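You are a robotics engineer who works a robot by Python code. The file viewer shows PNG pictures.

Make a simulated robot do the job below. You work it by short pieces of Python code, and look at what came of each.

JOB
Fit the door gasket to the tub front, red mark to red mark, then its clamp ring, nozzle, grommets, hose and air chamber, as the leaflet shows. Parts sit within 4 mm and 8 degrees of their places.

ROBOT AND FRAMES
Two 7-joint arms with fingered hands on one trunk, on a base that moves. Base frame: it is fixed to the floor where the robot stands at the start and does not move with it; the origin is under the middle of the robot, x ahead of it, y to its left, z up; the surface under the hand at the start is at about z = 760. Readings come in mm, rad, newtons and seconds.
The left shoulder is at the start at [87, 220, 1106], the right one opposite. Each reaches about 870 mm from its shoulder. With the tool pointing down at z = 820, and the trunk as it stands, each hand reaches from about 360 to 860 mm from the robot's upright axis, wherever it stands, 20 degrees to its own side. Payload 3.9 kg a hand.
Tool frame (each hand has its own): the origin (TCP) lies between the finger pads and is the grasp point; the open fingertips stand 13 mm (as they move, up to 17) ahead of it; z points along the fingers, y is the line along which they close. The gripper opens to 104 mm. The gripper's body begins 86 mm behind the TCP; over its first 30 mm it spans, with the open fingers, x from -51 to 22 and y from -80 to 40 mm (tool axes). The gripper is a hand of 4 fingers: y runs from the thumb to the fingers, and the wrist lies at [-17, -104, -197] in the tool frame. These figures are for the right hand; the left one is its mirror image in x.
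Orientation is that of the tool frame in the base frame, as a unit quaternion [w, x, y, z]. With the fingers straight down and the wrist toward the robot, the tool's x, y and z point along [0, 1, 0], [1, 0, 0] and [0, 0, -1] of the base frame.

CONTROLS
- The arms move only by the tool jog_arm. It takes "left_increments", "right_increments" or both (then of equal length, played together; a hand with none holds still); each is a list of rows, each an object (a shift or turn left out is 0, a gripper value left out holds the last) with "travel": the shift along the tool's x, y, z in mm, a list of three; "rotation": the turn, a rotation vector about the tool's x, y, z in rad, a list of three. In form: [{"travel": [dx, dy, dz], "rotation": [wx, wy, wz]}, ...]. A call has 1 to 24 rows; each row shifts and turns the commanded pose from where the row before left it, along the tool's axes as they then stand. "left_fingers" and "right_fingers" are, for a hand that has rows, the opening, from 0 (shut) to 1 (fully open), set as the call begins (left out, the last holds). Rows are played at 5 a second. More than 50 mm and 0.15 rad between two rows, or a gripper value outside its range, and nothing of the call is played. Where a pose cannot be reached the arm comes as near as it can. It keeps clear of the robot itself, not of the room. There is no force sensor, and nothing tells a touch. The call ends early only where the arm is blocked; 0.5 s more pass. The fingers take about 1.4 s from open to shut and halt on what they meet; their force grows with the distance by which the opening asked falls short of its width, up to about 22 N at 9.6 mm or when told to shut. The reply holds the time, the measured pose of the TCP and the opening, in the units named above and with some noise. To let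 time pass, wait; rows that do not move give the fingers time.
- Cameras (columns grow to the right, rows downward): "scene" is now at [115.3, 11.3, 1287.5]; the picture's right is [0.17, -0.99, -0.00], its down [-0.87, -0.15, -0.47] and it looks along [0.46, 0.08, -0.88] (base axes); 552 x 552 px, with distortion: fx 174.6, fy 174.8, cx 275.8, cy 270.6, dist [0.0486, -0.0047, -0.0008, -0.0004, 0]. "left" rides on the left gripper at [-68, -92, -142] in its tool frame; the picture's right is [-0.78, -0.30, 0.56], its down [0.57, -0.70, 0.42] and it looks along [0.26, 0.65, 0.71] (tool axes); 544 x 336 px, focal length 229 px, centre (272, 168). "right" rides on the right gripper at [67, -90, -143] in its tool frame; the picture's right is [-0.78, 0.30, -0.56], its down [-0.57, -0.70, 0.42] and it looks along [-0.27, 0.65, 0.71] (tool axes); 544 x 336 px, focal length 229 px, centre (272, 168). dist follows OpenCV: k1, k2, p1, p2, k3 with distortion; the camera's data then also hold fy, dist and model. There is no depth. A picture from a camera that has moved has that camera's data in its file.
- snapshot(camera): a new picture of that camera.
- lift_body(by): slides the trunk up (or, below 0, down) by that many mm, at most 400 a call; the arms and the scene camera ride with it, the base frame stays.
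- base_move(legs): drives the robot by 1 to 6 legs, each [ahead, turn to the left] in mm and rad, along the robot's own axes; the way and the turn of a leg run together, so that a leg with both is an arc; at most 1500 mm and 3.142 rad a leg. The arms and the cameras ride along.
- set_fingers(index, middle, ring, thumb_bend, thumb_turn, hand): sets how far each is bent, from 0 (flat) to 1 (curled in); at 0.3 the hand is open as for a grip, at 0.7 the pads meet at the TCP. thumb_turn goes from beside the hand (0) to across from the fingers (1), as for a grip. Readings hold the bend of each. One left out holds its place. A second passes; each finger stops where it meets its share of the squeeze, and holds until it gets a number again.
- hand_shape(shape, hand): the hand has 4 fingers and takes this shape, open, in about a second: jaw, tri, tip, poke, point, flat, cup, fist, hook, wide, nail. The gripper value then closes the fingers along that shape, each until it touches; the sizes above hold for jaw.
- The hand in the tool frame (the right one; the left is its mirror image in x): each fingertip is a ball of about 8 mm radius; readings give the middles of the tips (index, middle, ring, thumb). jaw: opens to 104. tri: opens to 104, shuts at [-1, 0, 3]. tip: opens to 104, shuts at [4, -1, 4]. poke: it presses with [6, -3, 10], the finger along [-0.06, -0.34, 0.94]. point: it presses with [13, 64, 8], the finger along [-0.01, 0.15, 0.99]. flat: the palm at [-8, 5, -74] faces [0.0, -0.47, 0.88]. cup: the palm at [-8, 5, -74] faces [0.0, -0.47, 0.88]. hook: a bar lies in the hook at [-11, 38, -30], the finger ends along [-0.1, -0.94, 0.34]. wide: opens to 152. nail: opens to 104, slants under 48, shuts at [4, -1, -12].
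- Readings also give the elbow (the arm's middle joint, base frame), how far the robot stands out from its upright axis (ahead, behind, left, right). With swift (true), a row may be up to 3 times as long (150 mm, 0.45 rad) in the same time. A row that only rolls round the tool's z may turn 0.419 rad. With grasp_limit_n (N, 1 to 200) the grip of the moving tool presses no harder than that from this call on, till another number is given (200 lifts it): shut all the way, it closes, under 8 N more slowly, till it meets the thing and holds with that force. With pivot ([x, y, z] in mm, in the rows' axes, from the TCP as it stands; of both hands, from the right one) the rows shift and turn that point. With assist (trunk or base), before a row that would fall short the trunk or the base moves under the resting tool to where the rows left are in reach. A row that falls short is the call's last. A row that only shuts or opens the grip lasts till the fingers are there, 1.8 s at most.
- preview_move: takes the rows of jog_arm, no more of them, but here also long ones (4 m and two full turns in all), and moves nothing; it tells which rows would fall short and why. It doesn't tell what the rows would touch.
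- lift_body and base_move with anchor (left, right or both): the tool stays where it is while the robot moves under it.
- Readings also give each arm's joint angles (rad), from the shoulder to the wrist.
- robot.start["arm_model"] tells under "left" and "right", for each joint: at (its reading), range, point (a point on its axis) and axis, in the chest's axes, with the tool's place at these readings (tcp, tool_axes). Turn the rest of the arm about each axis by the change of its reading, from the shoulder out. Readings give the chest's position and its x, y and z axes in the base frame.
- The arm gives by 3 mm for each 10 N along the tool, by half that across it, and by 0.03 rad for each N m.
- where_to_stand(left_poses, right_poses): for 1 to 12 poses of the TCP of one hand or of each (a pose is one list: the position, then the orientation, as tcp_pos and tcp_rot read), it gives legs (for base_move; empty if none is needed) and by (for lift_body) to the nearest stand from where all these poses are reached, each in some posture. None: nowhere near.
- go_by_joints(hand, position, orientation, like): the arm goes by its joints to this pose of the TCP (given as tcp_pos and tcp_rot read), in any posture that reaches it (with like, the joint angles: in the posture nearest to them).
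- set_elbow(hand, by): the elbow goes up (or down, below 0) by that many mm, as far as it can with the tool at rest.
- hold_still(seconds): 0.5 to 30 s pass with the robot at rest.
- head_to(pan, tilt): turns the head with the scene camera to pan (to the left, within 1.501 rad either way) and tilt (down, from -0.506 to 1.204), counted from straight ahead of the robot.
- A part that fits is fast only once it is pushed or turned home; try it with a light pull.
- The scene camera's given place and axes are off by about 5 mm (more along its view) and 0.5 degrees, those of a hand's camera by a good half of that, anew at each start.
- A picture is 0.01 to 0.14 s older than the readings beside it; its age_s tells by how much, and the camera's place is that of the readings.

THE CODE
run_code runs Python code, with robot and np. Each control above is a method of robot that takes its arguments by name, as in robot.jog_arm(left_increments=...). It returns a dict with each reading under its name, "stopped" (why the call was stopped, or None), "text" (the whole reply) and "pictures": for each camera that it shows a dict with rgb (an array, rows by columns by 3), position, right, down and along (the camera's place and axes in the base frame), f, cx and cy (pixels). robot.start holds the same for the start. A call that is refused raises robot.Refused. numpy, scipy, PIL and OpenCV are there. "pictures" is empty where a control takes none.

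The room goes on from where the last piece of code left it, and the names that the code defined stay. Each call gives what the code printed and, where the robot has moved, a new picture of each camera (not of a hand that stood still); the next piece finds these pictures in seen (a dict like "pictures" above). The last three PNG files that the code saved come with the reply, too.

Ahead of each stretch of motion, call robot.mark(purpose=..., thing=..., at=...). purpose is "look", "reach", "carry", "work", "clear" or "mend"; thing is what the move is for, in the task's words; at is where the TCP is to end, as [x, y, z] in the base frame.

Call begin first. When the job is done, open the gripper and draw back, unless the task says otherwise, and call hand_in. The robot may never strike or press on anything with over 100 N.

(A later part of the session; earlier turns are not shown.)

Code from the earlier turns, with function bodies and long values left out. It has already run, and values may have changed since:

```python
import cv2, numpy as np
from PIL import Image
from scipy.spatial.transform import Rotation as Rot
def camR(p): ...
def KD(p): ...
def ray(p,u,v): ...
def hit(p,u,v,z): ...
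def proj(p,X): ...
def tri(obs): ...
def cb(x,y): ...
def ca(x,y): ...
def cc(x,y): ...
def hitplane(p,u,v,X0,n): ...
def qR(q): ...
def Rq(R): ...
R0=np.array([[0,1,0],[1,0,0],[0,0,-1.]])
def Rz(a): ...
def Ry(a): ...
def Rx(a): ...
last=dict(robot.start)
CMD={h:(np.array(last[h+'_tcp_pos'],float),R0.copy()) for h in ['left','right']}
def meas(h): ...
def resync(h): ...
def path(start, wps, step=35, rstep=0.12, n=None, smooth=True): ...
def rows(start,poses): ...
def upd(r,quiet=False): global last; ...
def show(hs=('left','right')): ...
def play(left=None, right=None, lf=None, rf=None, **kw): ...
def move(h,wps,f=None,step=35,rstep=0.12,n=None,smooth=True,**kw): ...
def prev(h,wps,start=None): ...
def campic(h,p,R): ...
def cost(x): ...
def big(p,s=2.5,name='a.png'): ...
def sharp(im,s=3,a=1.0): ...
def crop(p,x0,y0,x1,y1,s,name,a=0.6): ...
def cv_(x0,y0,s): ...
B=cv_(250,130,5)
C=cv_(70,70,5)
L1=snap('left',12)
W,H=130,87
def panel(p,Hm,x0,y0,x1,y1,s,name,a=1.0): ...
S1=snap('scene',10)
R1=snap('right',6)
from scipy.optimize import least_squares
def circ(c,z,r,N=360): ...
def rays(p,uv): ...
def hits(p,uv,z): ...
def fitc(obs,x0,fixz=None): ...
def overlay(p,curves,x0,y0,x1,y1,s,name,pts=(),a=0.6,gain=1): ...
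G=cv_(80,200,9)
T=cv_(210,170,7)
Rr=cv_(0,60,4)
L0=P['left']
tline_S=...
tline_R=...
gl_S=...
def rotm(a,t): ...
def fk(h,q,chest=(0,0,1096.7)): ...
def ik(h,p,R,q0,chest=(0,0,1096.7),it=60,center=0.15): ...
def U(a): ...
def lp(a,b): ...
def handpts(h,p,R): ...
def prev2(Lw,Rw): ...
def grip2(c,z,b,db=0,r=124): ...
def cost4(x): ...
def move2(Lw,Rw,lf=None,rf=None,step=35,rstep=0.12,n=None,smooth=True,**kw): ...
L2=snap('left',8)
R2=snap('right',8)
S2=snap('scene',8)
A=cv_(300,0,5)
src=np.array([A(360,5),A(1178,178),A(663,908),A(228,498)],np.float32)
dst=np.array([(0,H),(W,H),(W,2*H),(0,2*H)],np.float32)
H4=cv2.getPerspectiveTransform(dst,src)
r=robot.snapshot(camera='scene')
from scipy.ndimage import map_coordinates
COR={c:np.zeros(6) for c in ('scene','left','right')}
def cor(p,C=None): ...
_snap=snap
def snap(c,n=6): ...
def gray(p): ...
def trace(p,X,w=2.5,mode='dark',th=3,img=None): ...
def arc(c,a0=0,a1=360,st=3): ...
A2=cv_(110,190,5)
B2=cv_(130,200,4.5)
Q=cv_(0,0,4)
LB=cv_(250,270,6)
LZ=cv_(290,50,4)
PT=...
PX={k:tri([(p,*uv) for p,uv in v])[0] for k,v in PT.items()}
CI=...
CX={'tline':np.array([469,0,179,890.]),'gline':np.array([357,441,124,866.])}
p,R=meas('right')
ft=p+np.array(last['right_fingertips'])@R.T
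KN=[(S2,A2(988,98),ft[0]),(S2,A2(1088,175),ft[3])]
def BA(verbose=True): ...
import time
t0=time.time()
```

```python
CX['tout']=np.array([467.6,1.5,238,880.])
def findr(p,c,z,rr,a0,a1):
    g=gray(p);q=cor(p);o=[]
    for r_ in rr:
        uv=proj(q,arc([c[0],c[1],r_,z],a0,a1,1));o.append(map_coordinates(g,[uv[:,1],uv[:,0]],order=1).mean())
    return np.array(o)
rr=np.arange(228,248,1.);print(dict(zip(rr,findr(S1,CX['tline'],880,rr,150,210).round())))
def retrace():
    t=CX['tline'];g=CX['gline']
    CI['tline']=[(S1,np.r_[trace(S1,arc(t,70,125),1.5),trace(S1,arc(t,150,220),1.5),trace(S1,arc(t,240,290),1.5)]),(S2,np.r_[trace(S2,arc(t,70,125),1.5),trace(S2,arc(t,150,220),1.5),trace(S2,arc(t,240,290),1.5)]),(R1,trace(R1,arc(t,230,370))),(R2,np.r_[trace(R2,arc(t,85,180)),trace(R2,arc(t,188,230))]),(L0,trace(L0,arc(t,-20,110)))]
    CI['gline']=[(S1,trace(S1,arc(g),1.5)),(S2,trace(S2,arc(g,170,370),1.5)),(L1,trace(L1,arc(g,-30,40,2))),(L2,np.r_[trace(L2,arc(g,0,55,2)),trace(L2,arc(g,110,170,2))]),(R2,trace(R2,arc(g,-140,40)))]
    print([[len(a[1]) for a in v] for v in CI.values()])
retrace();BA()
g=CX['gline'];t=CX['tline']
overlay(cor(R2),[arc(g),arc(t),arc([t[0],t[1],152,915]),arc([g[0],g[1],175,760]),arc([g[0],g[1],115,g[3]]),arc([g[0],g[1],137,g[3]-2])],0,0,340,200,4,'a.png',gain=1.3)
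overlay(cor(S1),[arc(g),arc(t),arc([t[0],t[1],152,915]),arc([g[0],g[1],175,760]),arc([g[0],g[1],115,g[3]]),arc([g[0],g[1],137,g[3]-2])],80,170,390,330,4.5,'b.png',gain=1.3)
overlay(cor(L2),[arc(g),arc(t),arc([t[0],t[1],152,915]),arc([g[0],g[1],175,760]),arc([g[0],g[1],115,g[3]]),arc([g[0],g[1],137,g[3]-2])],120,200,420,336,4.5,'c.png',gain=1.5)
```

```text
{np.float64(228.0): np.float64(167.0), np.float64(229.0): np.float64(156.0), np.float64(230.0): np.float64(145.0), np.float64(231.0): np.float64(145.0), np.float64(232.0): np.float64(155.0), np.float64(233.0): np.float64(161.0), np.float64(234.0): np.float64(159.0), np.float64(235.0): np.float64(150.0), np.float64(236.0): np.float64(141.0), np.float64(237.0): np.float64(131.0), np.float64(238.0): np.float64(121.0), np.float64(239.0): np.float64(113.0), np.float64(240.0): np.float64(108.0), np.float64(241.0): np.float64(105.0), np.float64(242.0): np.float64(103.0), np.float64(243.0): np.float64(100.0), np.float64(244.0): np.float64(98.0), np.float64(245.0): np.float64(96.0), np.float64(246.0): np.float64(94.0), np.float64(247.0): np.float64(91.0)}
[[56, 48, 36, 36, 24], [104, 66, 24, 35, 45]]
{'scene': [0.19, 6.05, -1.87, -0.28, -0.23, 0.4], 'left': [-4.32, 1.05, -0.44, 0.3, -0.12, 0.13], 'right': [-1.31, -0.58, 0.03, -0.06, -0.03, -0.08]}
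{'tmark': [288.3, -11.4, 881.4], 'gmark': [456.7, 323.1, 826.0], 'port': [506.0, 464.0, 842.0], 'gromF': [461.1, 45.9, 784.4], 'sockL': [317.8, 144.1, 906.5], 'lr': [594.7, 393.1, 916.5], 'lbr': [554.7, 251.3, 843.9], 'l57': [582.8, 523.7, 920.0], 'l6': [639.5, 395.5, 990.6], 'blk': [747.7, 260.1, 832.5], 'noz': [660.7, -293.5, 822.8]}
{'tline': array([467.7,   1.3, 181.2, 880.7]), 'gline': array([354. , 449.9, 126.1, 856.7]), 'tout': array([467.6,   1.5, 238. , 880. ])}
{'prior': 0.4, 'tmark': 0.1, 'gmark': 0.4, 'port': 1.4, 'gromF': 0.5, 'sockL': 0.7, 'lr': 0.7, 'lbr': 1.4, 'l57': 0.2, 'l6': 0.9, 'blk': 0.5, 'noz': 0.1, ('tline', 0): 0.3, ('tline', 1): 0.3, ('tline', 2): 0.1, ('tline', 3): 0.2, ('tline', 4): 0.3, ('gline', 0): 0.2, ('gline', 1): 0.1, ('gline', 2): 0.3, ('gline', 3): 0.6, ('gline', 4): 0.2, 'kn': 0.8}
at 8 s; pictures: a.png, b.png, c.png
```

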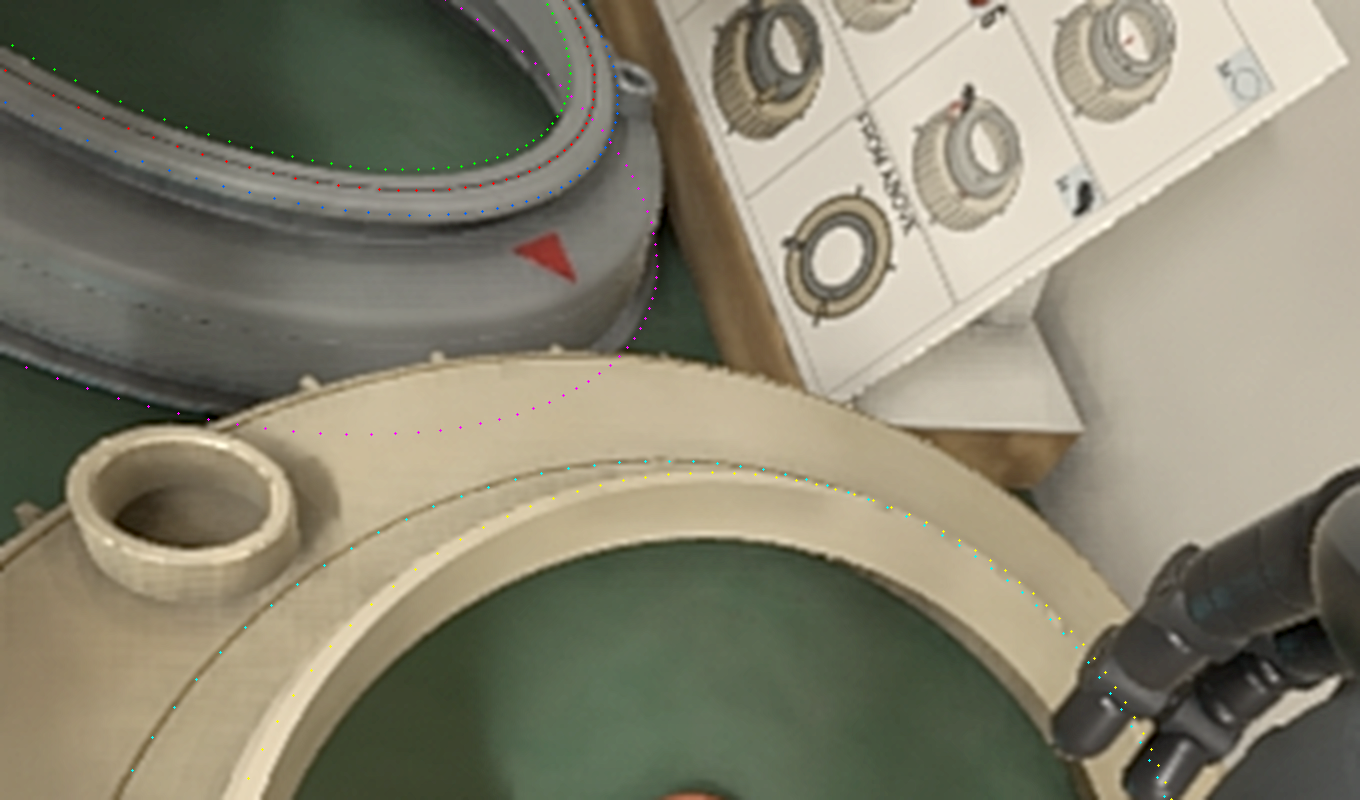

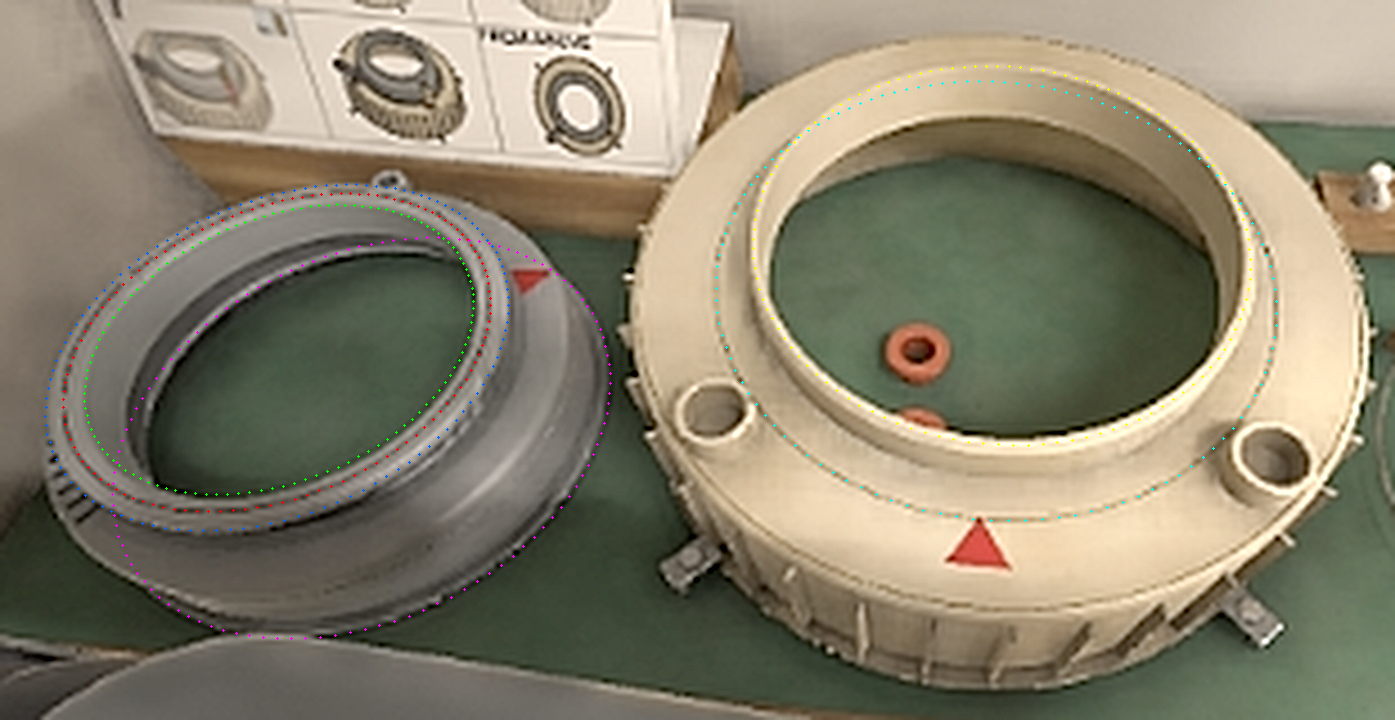

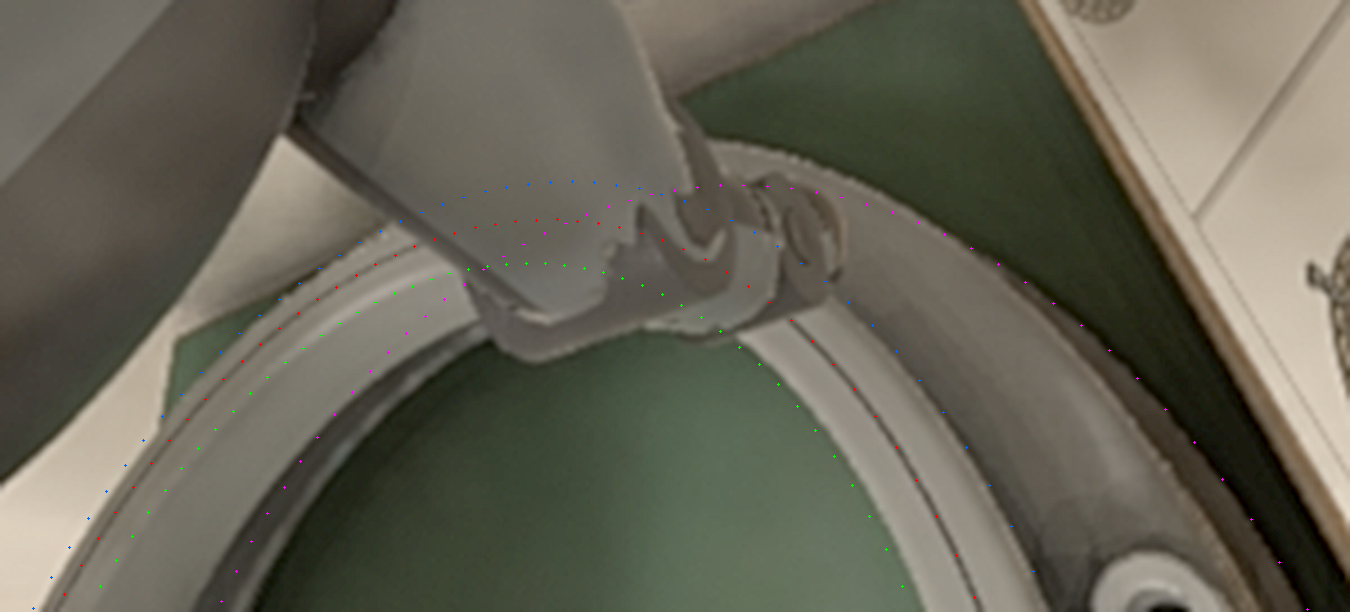

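```python
gc=np.r_[CX['gline'][:2],0];tc=np.r_[CX['tline'][:2],0]
def pol(X,c): d=np.array(X)[:2]-c[:2];return round(float(np.linalg.norm(d)),1),round(float(np.degrees(np.arctan2(d[1],d[0]))),1),round(float(X[2]),1)
for a,b,c in [((1020,269),(473,288),(557,232)),((1045,322),(483,315),(513,252)),((1102,272),(512,290),(576,284))]:
    X,e=tri([(cor(S1),*G(*a)),(cor(S2),*A2(*b)),(cor(R2),*Q(*c))]);print(pol(X,gc),e)
print(pol(PX['tmark'],tc),pol(PX['sockL'],tc),pol(hit(cor(S1),*T(1068,712),906),tc))
print(last['left_fingertips'],last['right_fingertips'])
def seg(a,b,c,d):
    s=np.linspace(0,1,15)[:,None];return np.linalg.norm((a+(b-a)*s)[:,None]-(c+(d-c)*s)[None],axis=2).min()
b0=92
seq=[(gc,900,b0,100),(gc,853,b0,100),(gc,1035,b0,282),((385,330),1035,b0-18,282),((430,190),1035,b0-45,282),((462,70),1035,b0-80,282),(tc,1035,b0-125,282),(tc,973,b0-125,282)]
ql=last['left_joint angles'];qr=last['right_joint angles']
for c,z,b,l in seq:
    gl,gr=grip2(c,z,b,r=126);ch=(0,0,1096.7+l)
    ql,e,m,pl=ik('left',*gl,ql,ch,center=0.03);qr,e2,m2,pr=ik('right',*gr,qr,ch,center=0.03)
    cl=campic('left',*gl)['position'];cr=campic('right',*gr)['position']
    print(b,z,'L',round(e,1),round(m,2),pl[3].round(),pl[5].round(),'R',round(e2,1),round(m2,2),pr[3].round(),pr[5].round(),'fore-fore',seg(pl[3],pl[5],pr[3],pr[5]).round(),'Lfore-Rhand',seg(pl[3],pl[5],pr[5],gr[0]).round(),'Rfore-Lhand',seg(pr[3],pr[5],pl[5],gl[0]).round(),'cams',seg(pl[3],pl[5],cr,cr).round(),seg(pr[3],pr[5],cl,cl).round())
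sq=[grip2(c,z-(l-100),b,r=126) for c,z,b,l in seq]
prev2([s[0] for s in sq],[s[1] for s in sq]);
```

```text
(138.6, -44.7, 828.2) [array([-0.,  0.]), array([ 0. , -0.1]), array([-0.,  0.])]
(137.2, -55.3, 825.4) [array([-0.3,  0.1]), array([ 0.3, -0.1]), array([ 0., -0.])]
(163.3, -51.2, 827.2) [array([0. , 0.2]), array([ 0.1, -0. ]), array([ 0.2, -0.4])]
(179.9, -176.0, 881.4) (207.0, 136.4, 906.5) (207.5, -128.9, 906.0)
[[-9.7, 32.0, 3.2], [10.8, 31.7, 3.7], [32.2, 31.9, 0.3], [0.8, -31.9, 3.6]] [[10.0, 31.9, 3.7], [-11.0, 32.1, 4.5], [-32.2, 31.7, 0.0], [-0.4, -33.2, 3.2]]
92 900 L 0.0 0.2 [  -3.  444. 1021.] [ 337.  471. 1097.] R 0.0 0.38 [ 340. -130. 1092.] [ 379.  220. 1096.] fore-fore 254.0 Lfore-Rhand 224.0 Rfore-Lhand 254.0 cams 239.0 274.0
92 853 L 0.0 0.31 [  -9.  436. 1014.] [ 337.  471. 1050.] R 0.0 0.36 [ 333. -128. 1080.] [ 379.  220. 1049.] fore-fore 254.0 Lfore-Rhand 224.0 Rfore-Lhand 254.0 cams 239.0 274.0
92 1035 L 0.0 0.31 [  -9.  436. 1196.] [ 337.  471. 1232.] R 0.0 0.36 [ 335. -128. 1266.] [ 379.  220. 1231.] fore-fore 254.0 Lfore-Rhand 224.0 Rfore-Lhand 254.0 cams 239.0 274.0
74 1035 L 0.0 0.27 [  40.  439. 1186.] [ 375.  355. 1232.] R 0.0 0.57 [ 334. -247. 1236.] [ 338.  104. 1231.] fore-fore 254.0 Lfore-Rhand 224.0 Rfore-Lhand 254.0 cams 241.0 274.0
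47 1035 L 0.0 0.3 [ 151.  413. 1173.] [ 432.  217. 1232.] R 0.0 0.25 [ 280. -338. 1204.] [ 285.   10. 1232.] fore-fore 254.0 Lfore-Rhand 223.0 Rfore-Lhand 254.0 cams 232.0 274.0
12 1035 L 0.0 0.54 [ 251.  350. 1184.] [ 480.   91. 1232.] R 0.0 0.21 [ 224. -332. 1154.] [ 240.    6. 1232.] fore-fore 236.0 Lfore-Rhand 206.0 Rfore-Lhand 254.0 cams 185.0 274.0
-33 1035 L 0.0 0.83 [ 305.  298. 1212.] [ 495.    4. 1232.] R 0.0 0.05 [  93. -153. 1097.] [ 265.  113. 1232.] fore-fore 135.0 Lfore-Rhand 125.0 Rfore-Lhand 254.0 cams 66.0 265.0
-33 973 L 0.0 0.82 [ 293.  288. 1194.] [ 495.    4. 1170.] R 0.0 0.24 [  64. -156. 1096.] [ 265.  113. 1170.] fore-fore 125.0 Lfore-Rhand 124.0 Rfore-Lhand 254.0 cams 81.0 270.0
every row is in reach
left fingertips at the last pose, as now bent (base frame): [[591.0, -93.0, 788.0], [603.0, -76.0, 788.0], [614.0, -58.0, 792.0], [543.0, -50.0, 789.0]]
right fingertips at the last pose, as now bent (base frame): [[394.0, 62.0, 787.0], [383.0, 44.0, 787.0], [371.0, 27.0, 791.0], [334.0, 89.0, 788.0]]
at 8 s; pictures: scene
```

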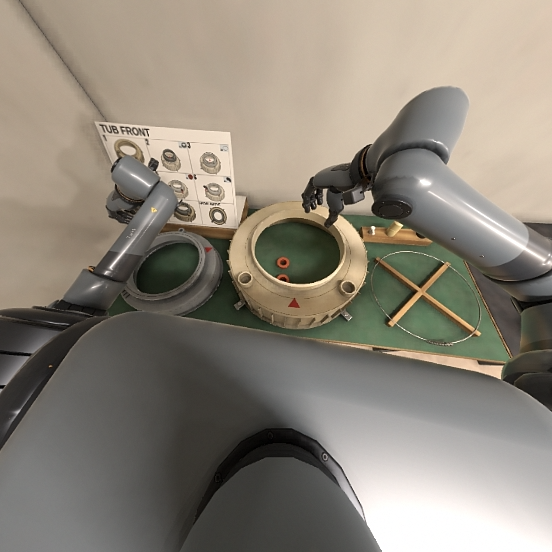

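```python
print([hit(cor(L2),*B2(*a),760) for a in [(640,95),(830,0),(135,335),(330,225)]])
print([hit(cor(L1),*a,760) for a in [(242,296),(239,335)]])
DEL=-125.7
def gg(c,z,d): 
    bl,br=90+d,102+d
    return (np.array([c[0],c[1],z])+126*U(bl),Rz(bl)@R0),(np.array([c[0],c[1],z])-126*U(br),Rz(br)@R0)
seq=[(gc,890,0,100),(gc,847,0,100),(gc,1027,0,280),((385,330),1027,-18,280),((430,190),1027,-45,280),((462,70),1027,-80,280),(tc,1027,DEL,280),(tc,965,DEL,280)]
sq=[gg(c,z-(l-100),d) for c,z,d,l in seq]
prev2([s[0] for s in sq],[s[1] for s in sq]);
```

```text
[array([400.3, 657.2, 760. ]), array([480.8, 664.1, 760. ]), array([154.3, 641.7, 760. ]), array([254.9, 655.9, 760. ])]
[array([525.7, 665.8, 760. ]), array([463.7, 660.3, 760. ])]
every row is in reach
left fingertips at the last pose, as now bent (base frame): [[587.0, -99.0, 782.0], [599.0, -82.0, 782.0], [612.0, -65.0, 786.0], [541.0, -53.0, 783.0]]
right fingertips at the last pose, as now bent (base frame): [[386.0, 49.0, 781.0], [377.0, 30.0, 781.0], [369.0, 11.0, 785.0], [322.0, 66.0, 782.0]]
at 8 s; pictures: scene
```

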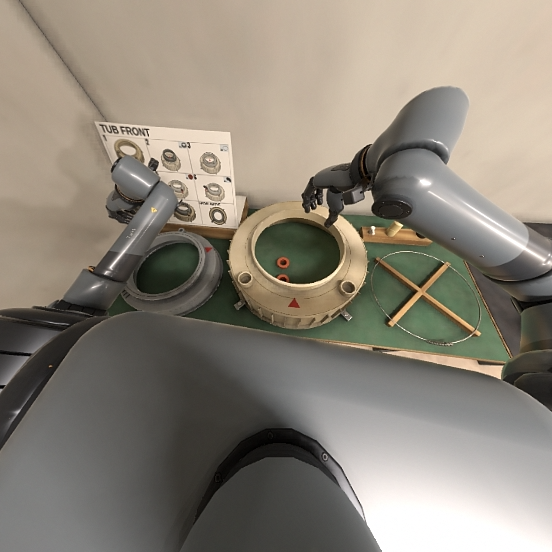

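```python
gl,gr=gg(gc,882,0)
robot.mark(purpose='reach',thing='door gasket',at=[float(a) for a in gg(gc,846,0)[1][0]])
move2([([385,570,905],Rz(92)@R0),gl],[([405,230,1000],Rz(88)@R0),([383,315,930],Rz(100)@R0),gr],lf=0.44,rf=0.44)
L3=snap('left');R3=snap('right');S3=snap('scene')
g=CX['gline']
overlay(cor(L3),[arc(g)],0,0,544,336,2.5,'a.png',gain=1.4);overlay(cor(R3),[arc(g)],0,0,544,336,2.5,'b.png',gain=1.4)
print(last['chest position'])
```

```text
left [352.4 577.1 885. ] err [-1.6  1.2  3. ] rot err deg [ 0.3 -0.1  0. ] w 46.5 q [-0.39, 0.81, 0.25, 2.08, 0.22, -1.76, 1.56] elb [-4.6, 436.2, 1011.5]
right [382.3 327.6 880.6] err [ 2.1  0.9 -1.4] rot err deg [0.  0.  0.2] w 46.0 q [1.32, -0.06, -1.34, 1.32, 1.37, -0.88, -0.22] elb [343.3, -113.0, 1113.9]
[-0.3, -0.9, 1195.2]
at 12 s; pictures: scene, right, left, a.png, b.png
```

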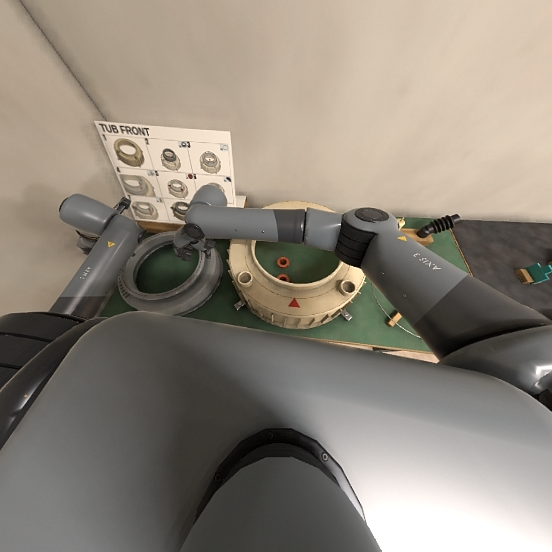

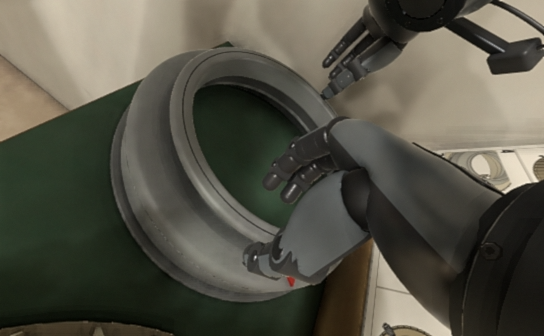

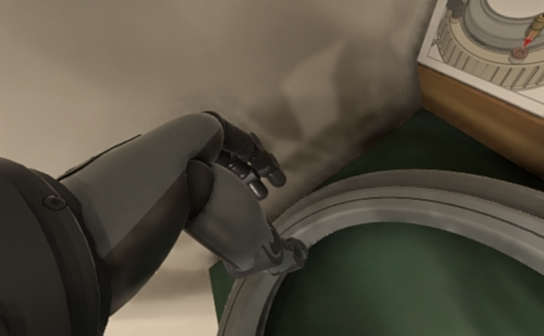

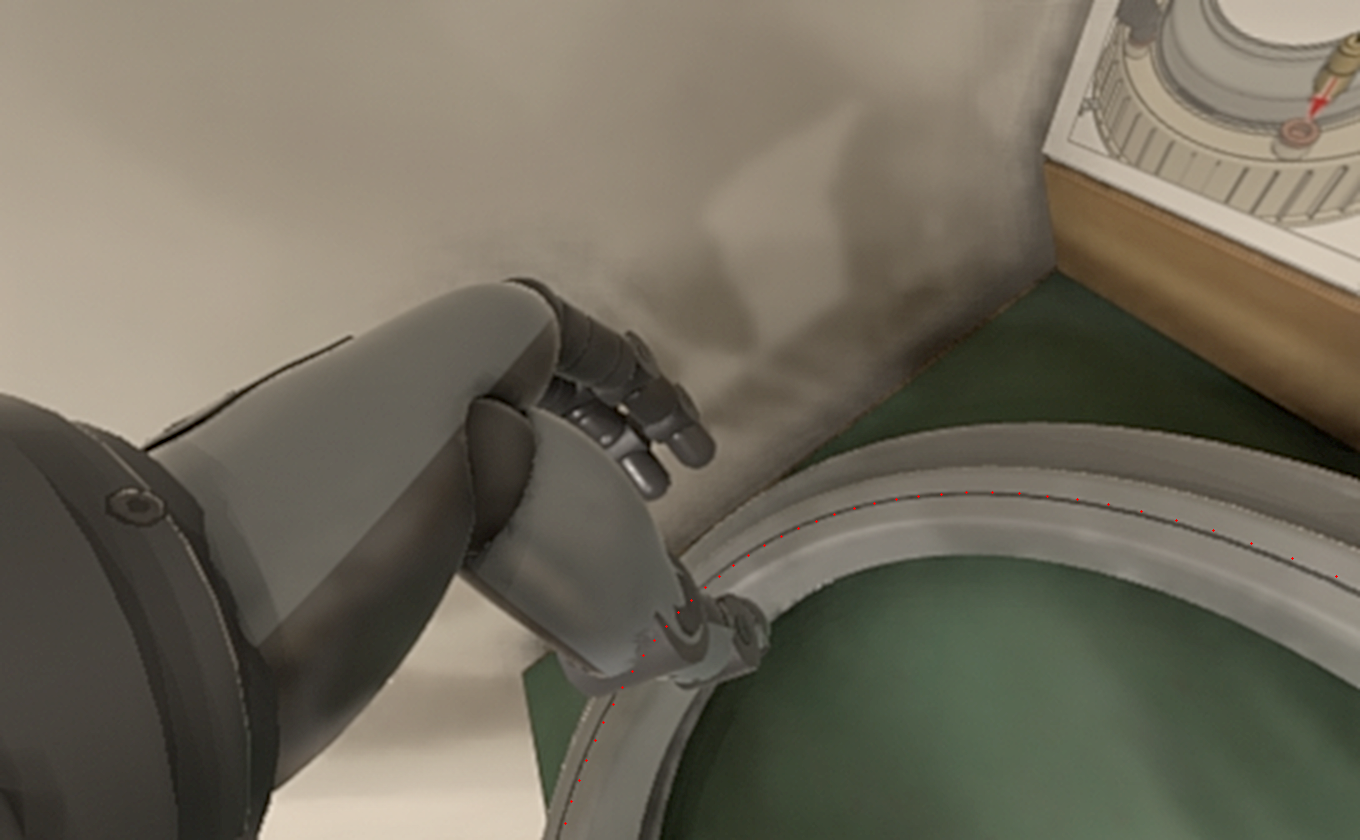

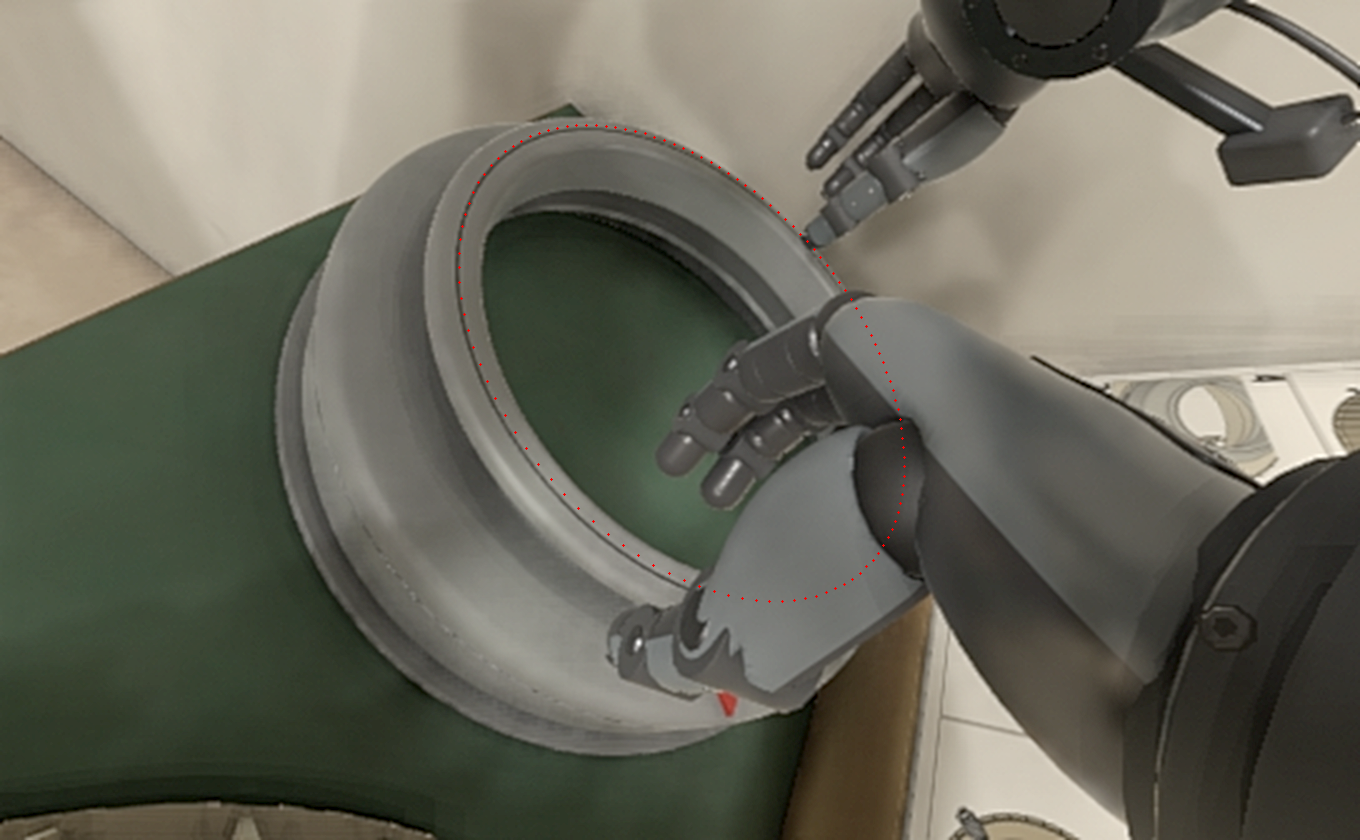

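```python
g=CX['gline']
CI['gline']+=[(L3,np.r_[trace(L3,arc(g,35,105,2),3),trace(L3,arc(g,130,165,2),3)]),(R3,np.r_[trace(R3,arc(g,170,280,2),3)])]
BA()
gc=np.r_[CX['gline'][:2],0];tc=np.r_[CX['tline'][:2],0]
def rebase(*hs):
    for h in hs: CMD[h]=(meas(h)[0],CMD[h][1])
rebase('left','right')
gl,gr=gg(gc,849,0)
move2([gl],[gr],step=14)
robot.mark(purpose='reach',thing='door gasket',at=[float(a) for a in gr[0]])
def grip(lf=None,rf=None,n=1,**kw):
    a={}
    for h,f in (('left',lf),('right',rf)):
        if f is not None: a[h+'_increments']=[{'travel':[0,0,0]}]*n;a[h+'_fingers']=f
    r=upd(robot.jog_arm(**a,**kw))
    for h,f in (('left',lf),('right',rf)):
        if f is not None: show([h]);print(last[h+'_fingertips'],last[h+'_bend'])
    return r
grip(0,0,n=3);
```

```text
{'scene': [0.52, 5.96, -2.27, -0.3, -0.22, 0.3], 'left': [-4.1, 1.05, -0.93, 0.26, -0.14, 0.06], 'right': [-0.97, -2.59, -0.98, -0.18, -0.0, -0.3]}
{'tmark': [288.2, -11.8, 882.2], 'gmark': [456.6, 323.0, 825.4], 'port': [505.9, 463.8, 841.1], 'gromF': [460.9, 45.5, 785.0], 'sockL': [317.6, 143.7, 907.2], 'lr': [594.5, 393.1, 916.3], 'lbr': [554.6, 251.1, 843.9], 'l57': [583.1, 524.1, 919.0], 'l6': [639.2, 395.5, 990.7], 'blk': [747.4, 260.1, 832.7], 'noz': [661.1, -293.8, 823.4]}
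{'tline': array([467.4,   0.9, 181.1, 881.5]), 'gline': array([353.5, 449.9, 126.2, 856.1]), 'tout': array([467.6,   1.5, 238. , 880. ])}
{'prior': 0.5, 'tmark': 0.1, 'gmark': 0.5, 'port': 1.3, 'gromF': 0.4, 'sockL': 0.6, 'lr': 0.7, 'lbr': 1.5, 'l57': 0.4, 'l6': 1.0, 'blk': 0.5, 'noz': 0.1, ('tline', 0): 0.3, ('tline', 1): 0.3, ('tline', 2): 0.1, ('tline', 3): 0.2, ('tline', 4): 0.3, ('gline', 0): 0.1, ('gline', 1): 0.1, ('gline', 2): 0.2, ('gline', 3): 0.7, ('gline', 4): 0.2, ('gline', 5): 0.2, ('gline', 6): 0.1, 'kn': 0.8}
left [353.4 576.8 847.6] err [-0.1  0.9 -1.4] rot err deg [ 0.2 -0.  -0.2] w 46.5 q [-0.39, 0.79, 0.18, 2.02, 0.17, -1.67, 1.59] elb [-6.6, 425.3, 1003.9]
right [378.  327.4 851. ] err [-1.7  0.8  2. ] rot err deg [0.  0.  0.1] w 46.0 q [1.35, -0.06, -1.45, 1.29, 1.44, -0.76, -0.22] elb [342.1, -108.0, 1122.1]
left [354.2 575.4 847.8] err [ 0.7 -0.5 -1.2] rot err deg [ 0.   0.2 -0.3] w 10.0 q [-0.39, 0.8, 0.18, 2.02, 0.18, -1.67, 1.6] elb [-8.1, 429.6, 1011.2]
[[-7.5, 12.1, 4.3], [11.2, 12.0, 3.5], [30.0, 11.5, 0.6], [-0.4, -16.0, 2.9]] [0.66, 0.67, 0.68, 0.64, 1.0]
right [378.1 327.6 850.7] err [-1.6  1.   1.7] rot err deg [0.  0.  0.2] w 13.9 q [1.35, -0.06, -1.45, 1.29, 1.44, -0.76, -0.23] elb [342.1, -108.0, 1122.1]
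[[7.8, 16.2, 4.3], [-11.2, 14.6, 3.9], [-31.1, 19.1, 0.6], [-0.4, -14.8, 2.9]] [0.64, 0.66, 0.61, 0.64, 1.0]
at 16 s; pictures: scene, right, left
```

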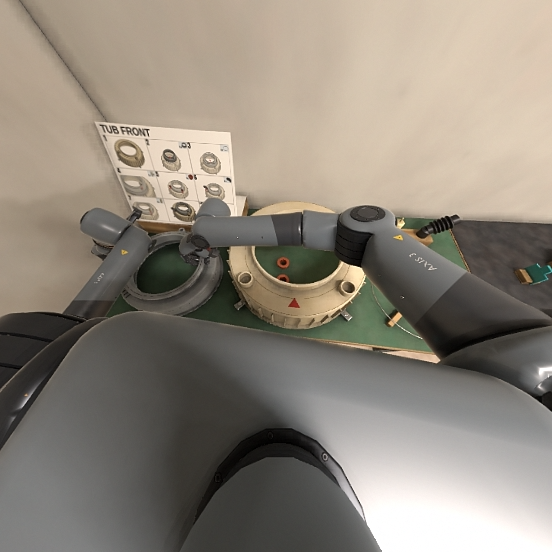

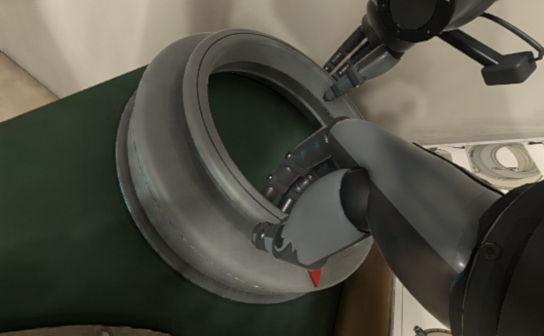

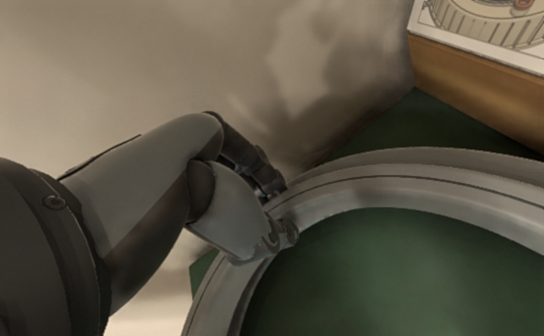

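```python
L4=snap('left');R4p=snap('right')
robot.mark(purpose='carry',thing='door gasket',at=[352,52,967])
z0=last['chest position'][2]
upd(robot.lift_body(by=180))
for h in CMD: CMD[h]=(CMD[h][0]+[0,0,180],CMD[h][1])
show();print(last['chest position'])
L5=snap('left');R5=snap('right');S5=snap('scene')
Image.fromarray(cv2.resize(np.vstack([np.hstack([L4['rgb'],R4p['rgb']]),np.hstack([L5['rgb'],R5['rgb']])]),None,fx=1.4,fy=1.4)).save('a.png')
```

```text
left [ 356.2  576.7 1027.5] err [ 2.7  0.8 -1.5] rot err deg [ 0.   0.2 -0.3] w 9.6 q [-0.39, 0.8, 0.18, 2.03, 0.18, -1.68, 1.6] elb [-6.2, 429.7, 1185.5]
right [ 377.9  326.8 1029.1] err [-1.8  0.2  0.1] rot err deg [0.  0.  0.2] w 13.7 q [1.36, -0.06, -1.46, 1.29, 1.44, -0.76, -0.22] elb [344.8, -108.2, 1302.3]
[1.5, 0.1, 1374.6]
at 18 s; pictures: scene, right, left, a.png
```

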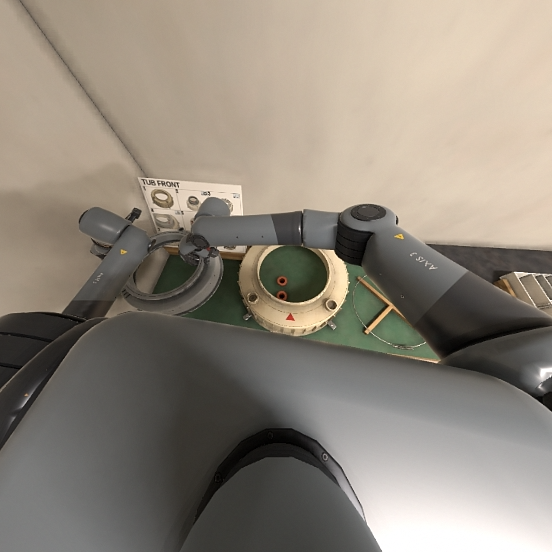

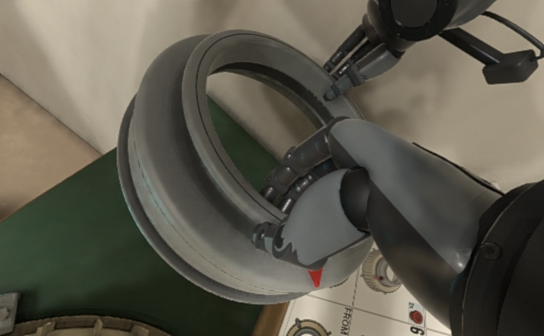

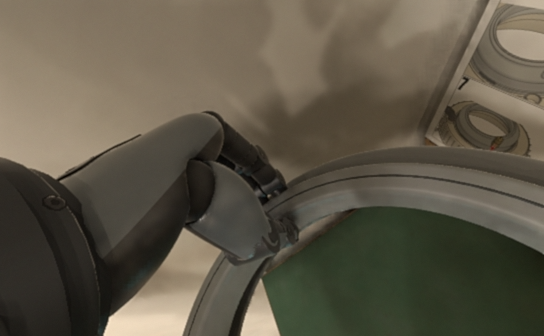

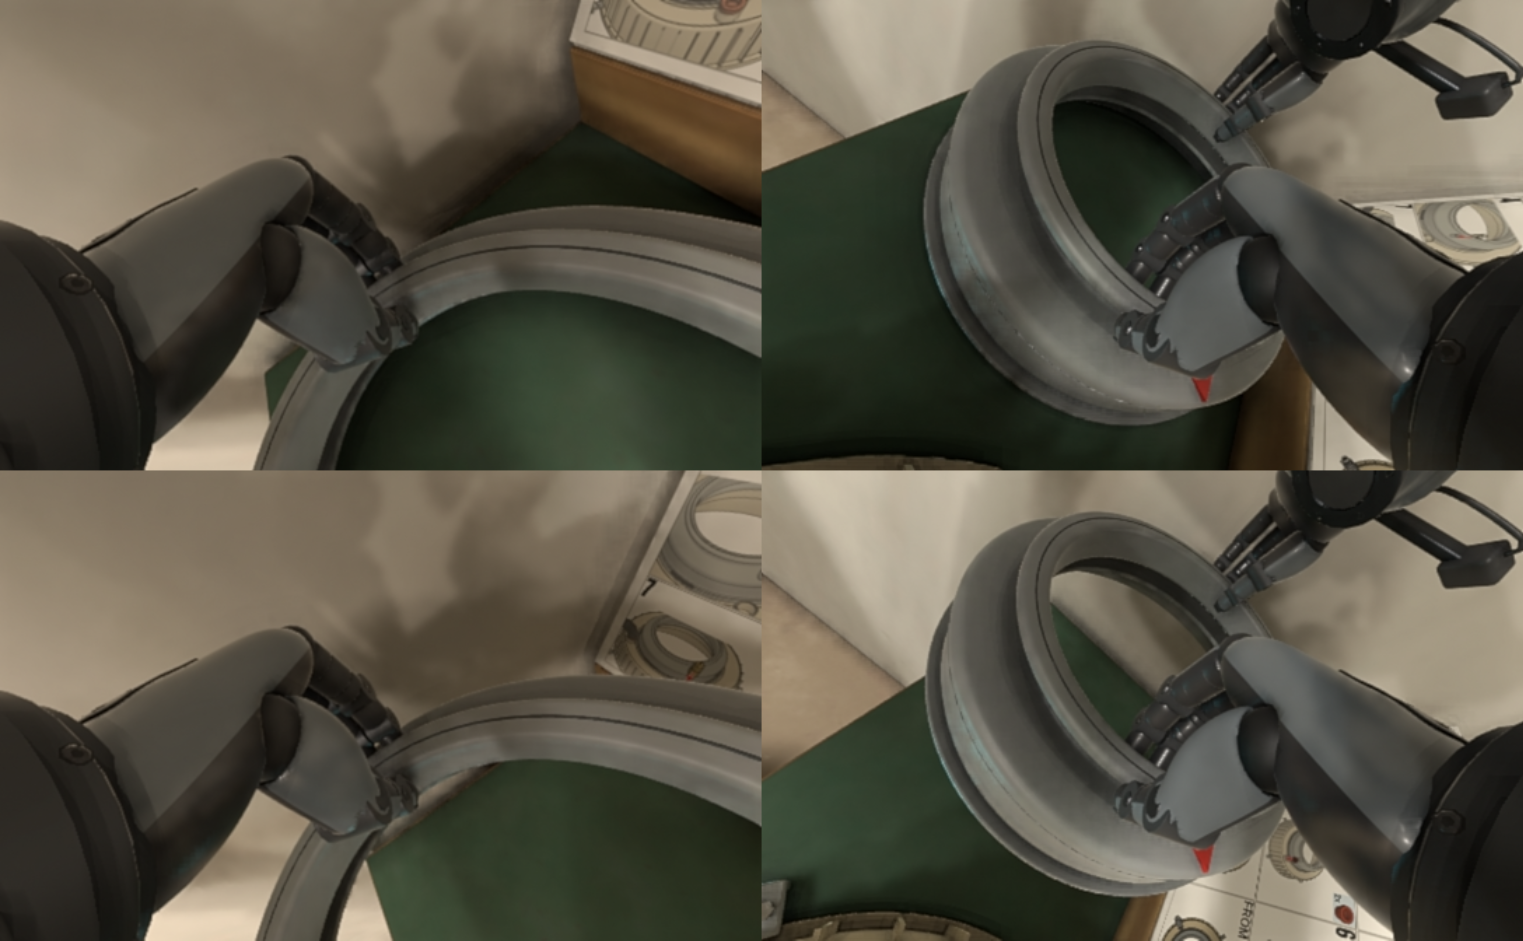

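```python
from scipy.interpolate import PchipInterpolator
def rigid(c0,cs,ds,hs=('left','right')):
    out={}
    for h in hs:
        p,R=CMD[h]
        D=[Rz(d) if np.isscalar(d) else d for d in ds]
        out[h]=[(np.array(c,float)+M@(p-c0),M@R) for c,M in zip(cs,D)]
    return out
c0=np.array([gc[0],gc[1],1036.])
key=np.array([[gc[0],gc[1],1036,0],[383,330,1038,-18],[430,190,1038,-46],[460,70,1038,-82],[tc[0],tc[1],1030,DEL]])
tt=np.array([0,.2,.45,.7,1]);N=24
s=np.arange(1,N+1)/N;s=0.55*s+0.45*s*s*(3-2*s)
K_=PchipInterpolator(tt,key)(s)
W_=rigid(c0,K_[:,:3],K_[:,3])
for h in W_:
    rw=rows(CMD[h],W_[h]);print(h,max(np.linalg.norm(r['travel']) for r in rw),max(np.linalg.norm(r['rotation']) for r in rw))
prev2(W_['left'],W_['right']);
```

```text
left 43.7434373221014 0.13085975440213726
right 24.60495764610891 0.1308597544021373
every row is in reach
left fingertips at the last pose, as now bent (base frame): [[573.0, -86.0, 1017.0], [583.0, -71.0, 1017.0], [594.0, -55.0, 1020.0], [555.0, -64.0, 1018.0]]
right fingertips at the last pose, as now bent (base frame): [[367.0, 53.0, 1021.0], [358.0, 36.0, 1021.0], [355.0, 15.0, 1024.0], [335.0, 58.0, 1022.0]]
at 18 s; pictures: scene
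```

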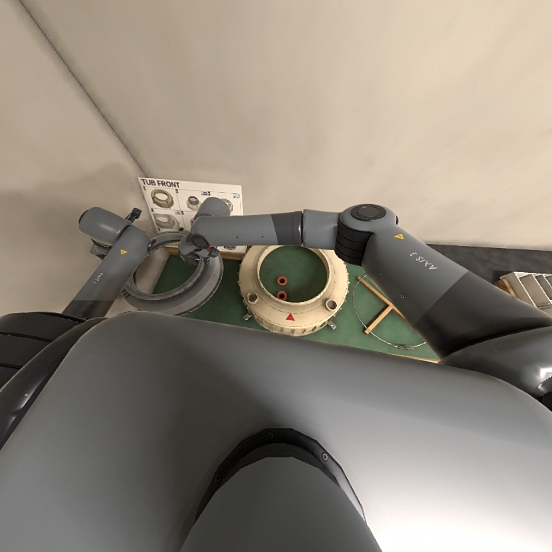

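```python
play(W_['left'],W_['right'])
L6=snap('left');R6=snap('right');S6=snap('scene');print(last['chest position'])
gp=[tc[0],tc[1],126.2,1030]
cv=[arc(gp),arc(CX['tline']),arc([tc[0],tc[1],173,934]),arc([tc[0],tc[1],153,915])]
overlay(cor(L6),cv,0,0,544,336,2.5,'a.png',gain=1.3);overlay(cor(R6),cv,0,0,544,336,2.5,'b.png',gain=1.3);overlay(cor(S6),cv,200,190,400,350,6,'c.png',gain=1.3)
```

```text
left [ 568.5  -73.7 1021.5] err [-1.3 -1.1 -1.5] rot err deg [ 0.   0.2 -0.3] w 9.5 q [0.73, 0.39, -1.01, 1.66, 0.47, -1.12, 0.61] elb [288.8, 282.1, 1186.0]
right [ 351.8   49.8 1024.3] err [-0.3 -1.8  1.3] rot err deg [ 0.   0.2 -0.1] w 12.9 q [0.24, 0.13, -1.28, 1.99, -0.41, -2.01, 1.58] elb [146.8, -229.6, 1096.4]
[1.2, 0.5, 1377.4]
at 24 s; pictures: scene, right, left, a.png, b.png, c.png
```

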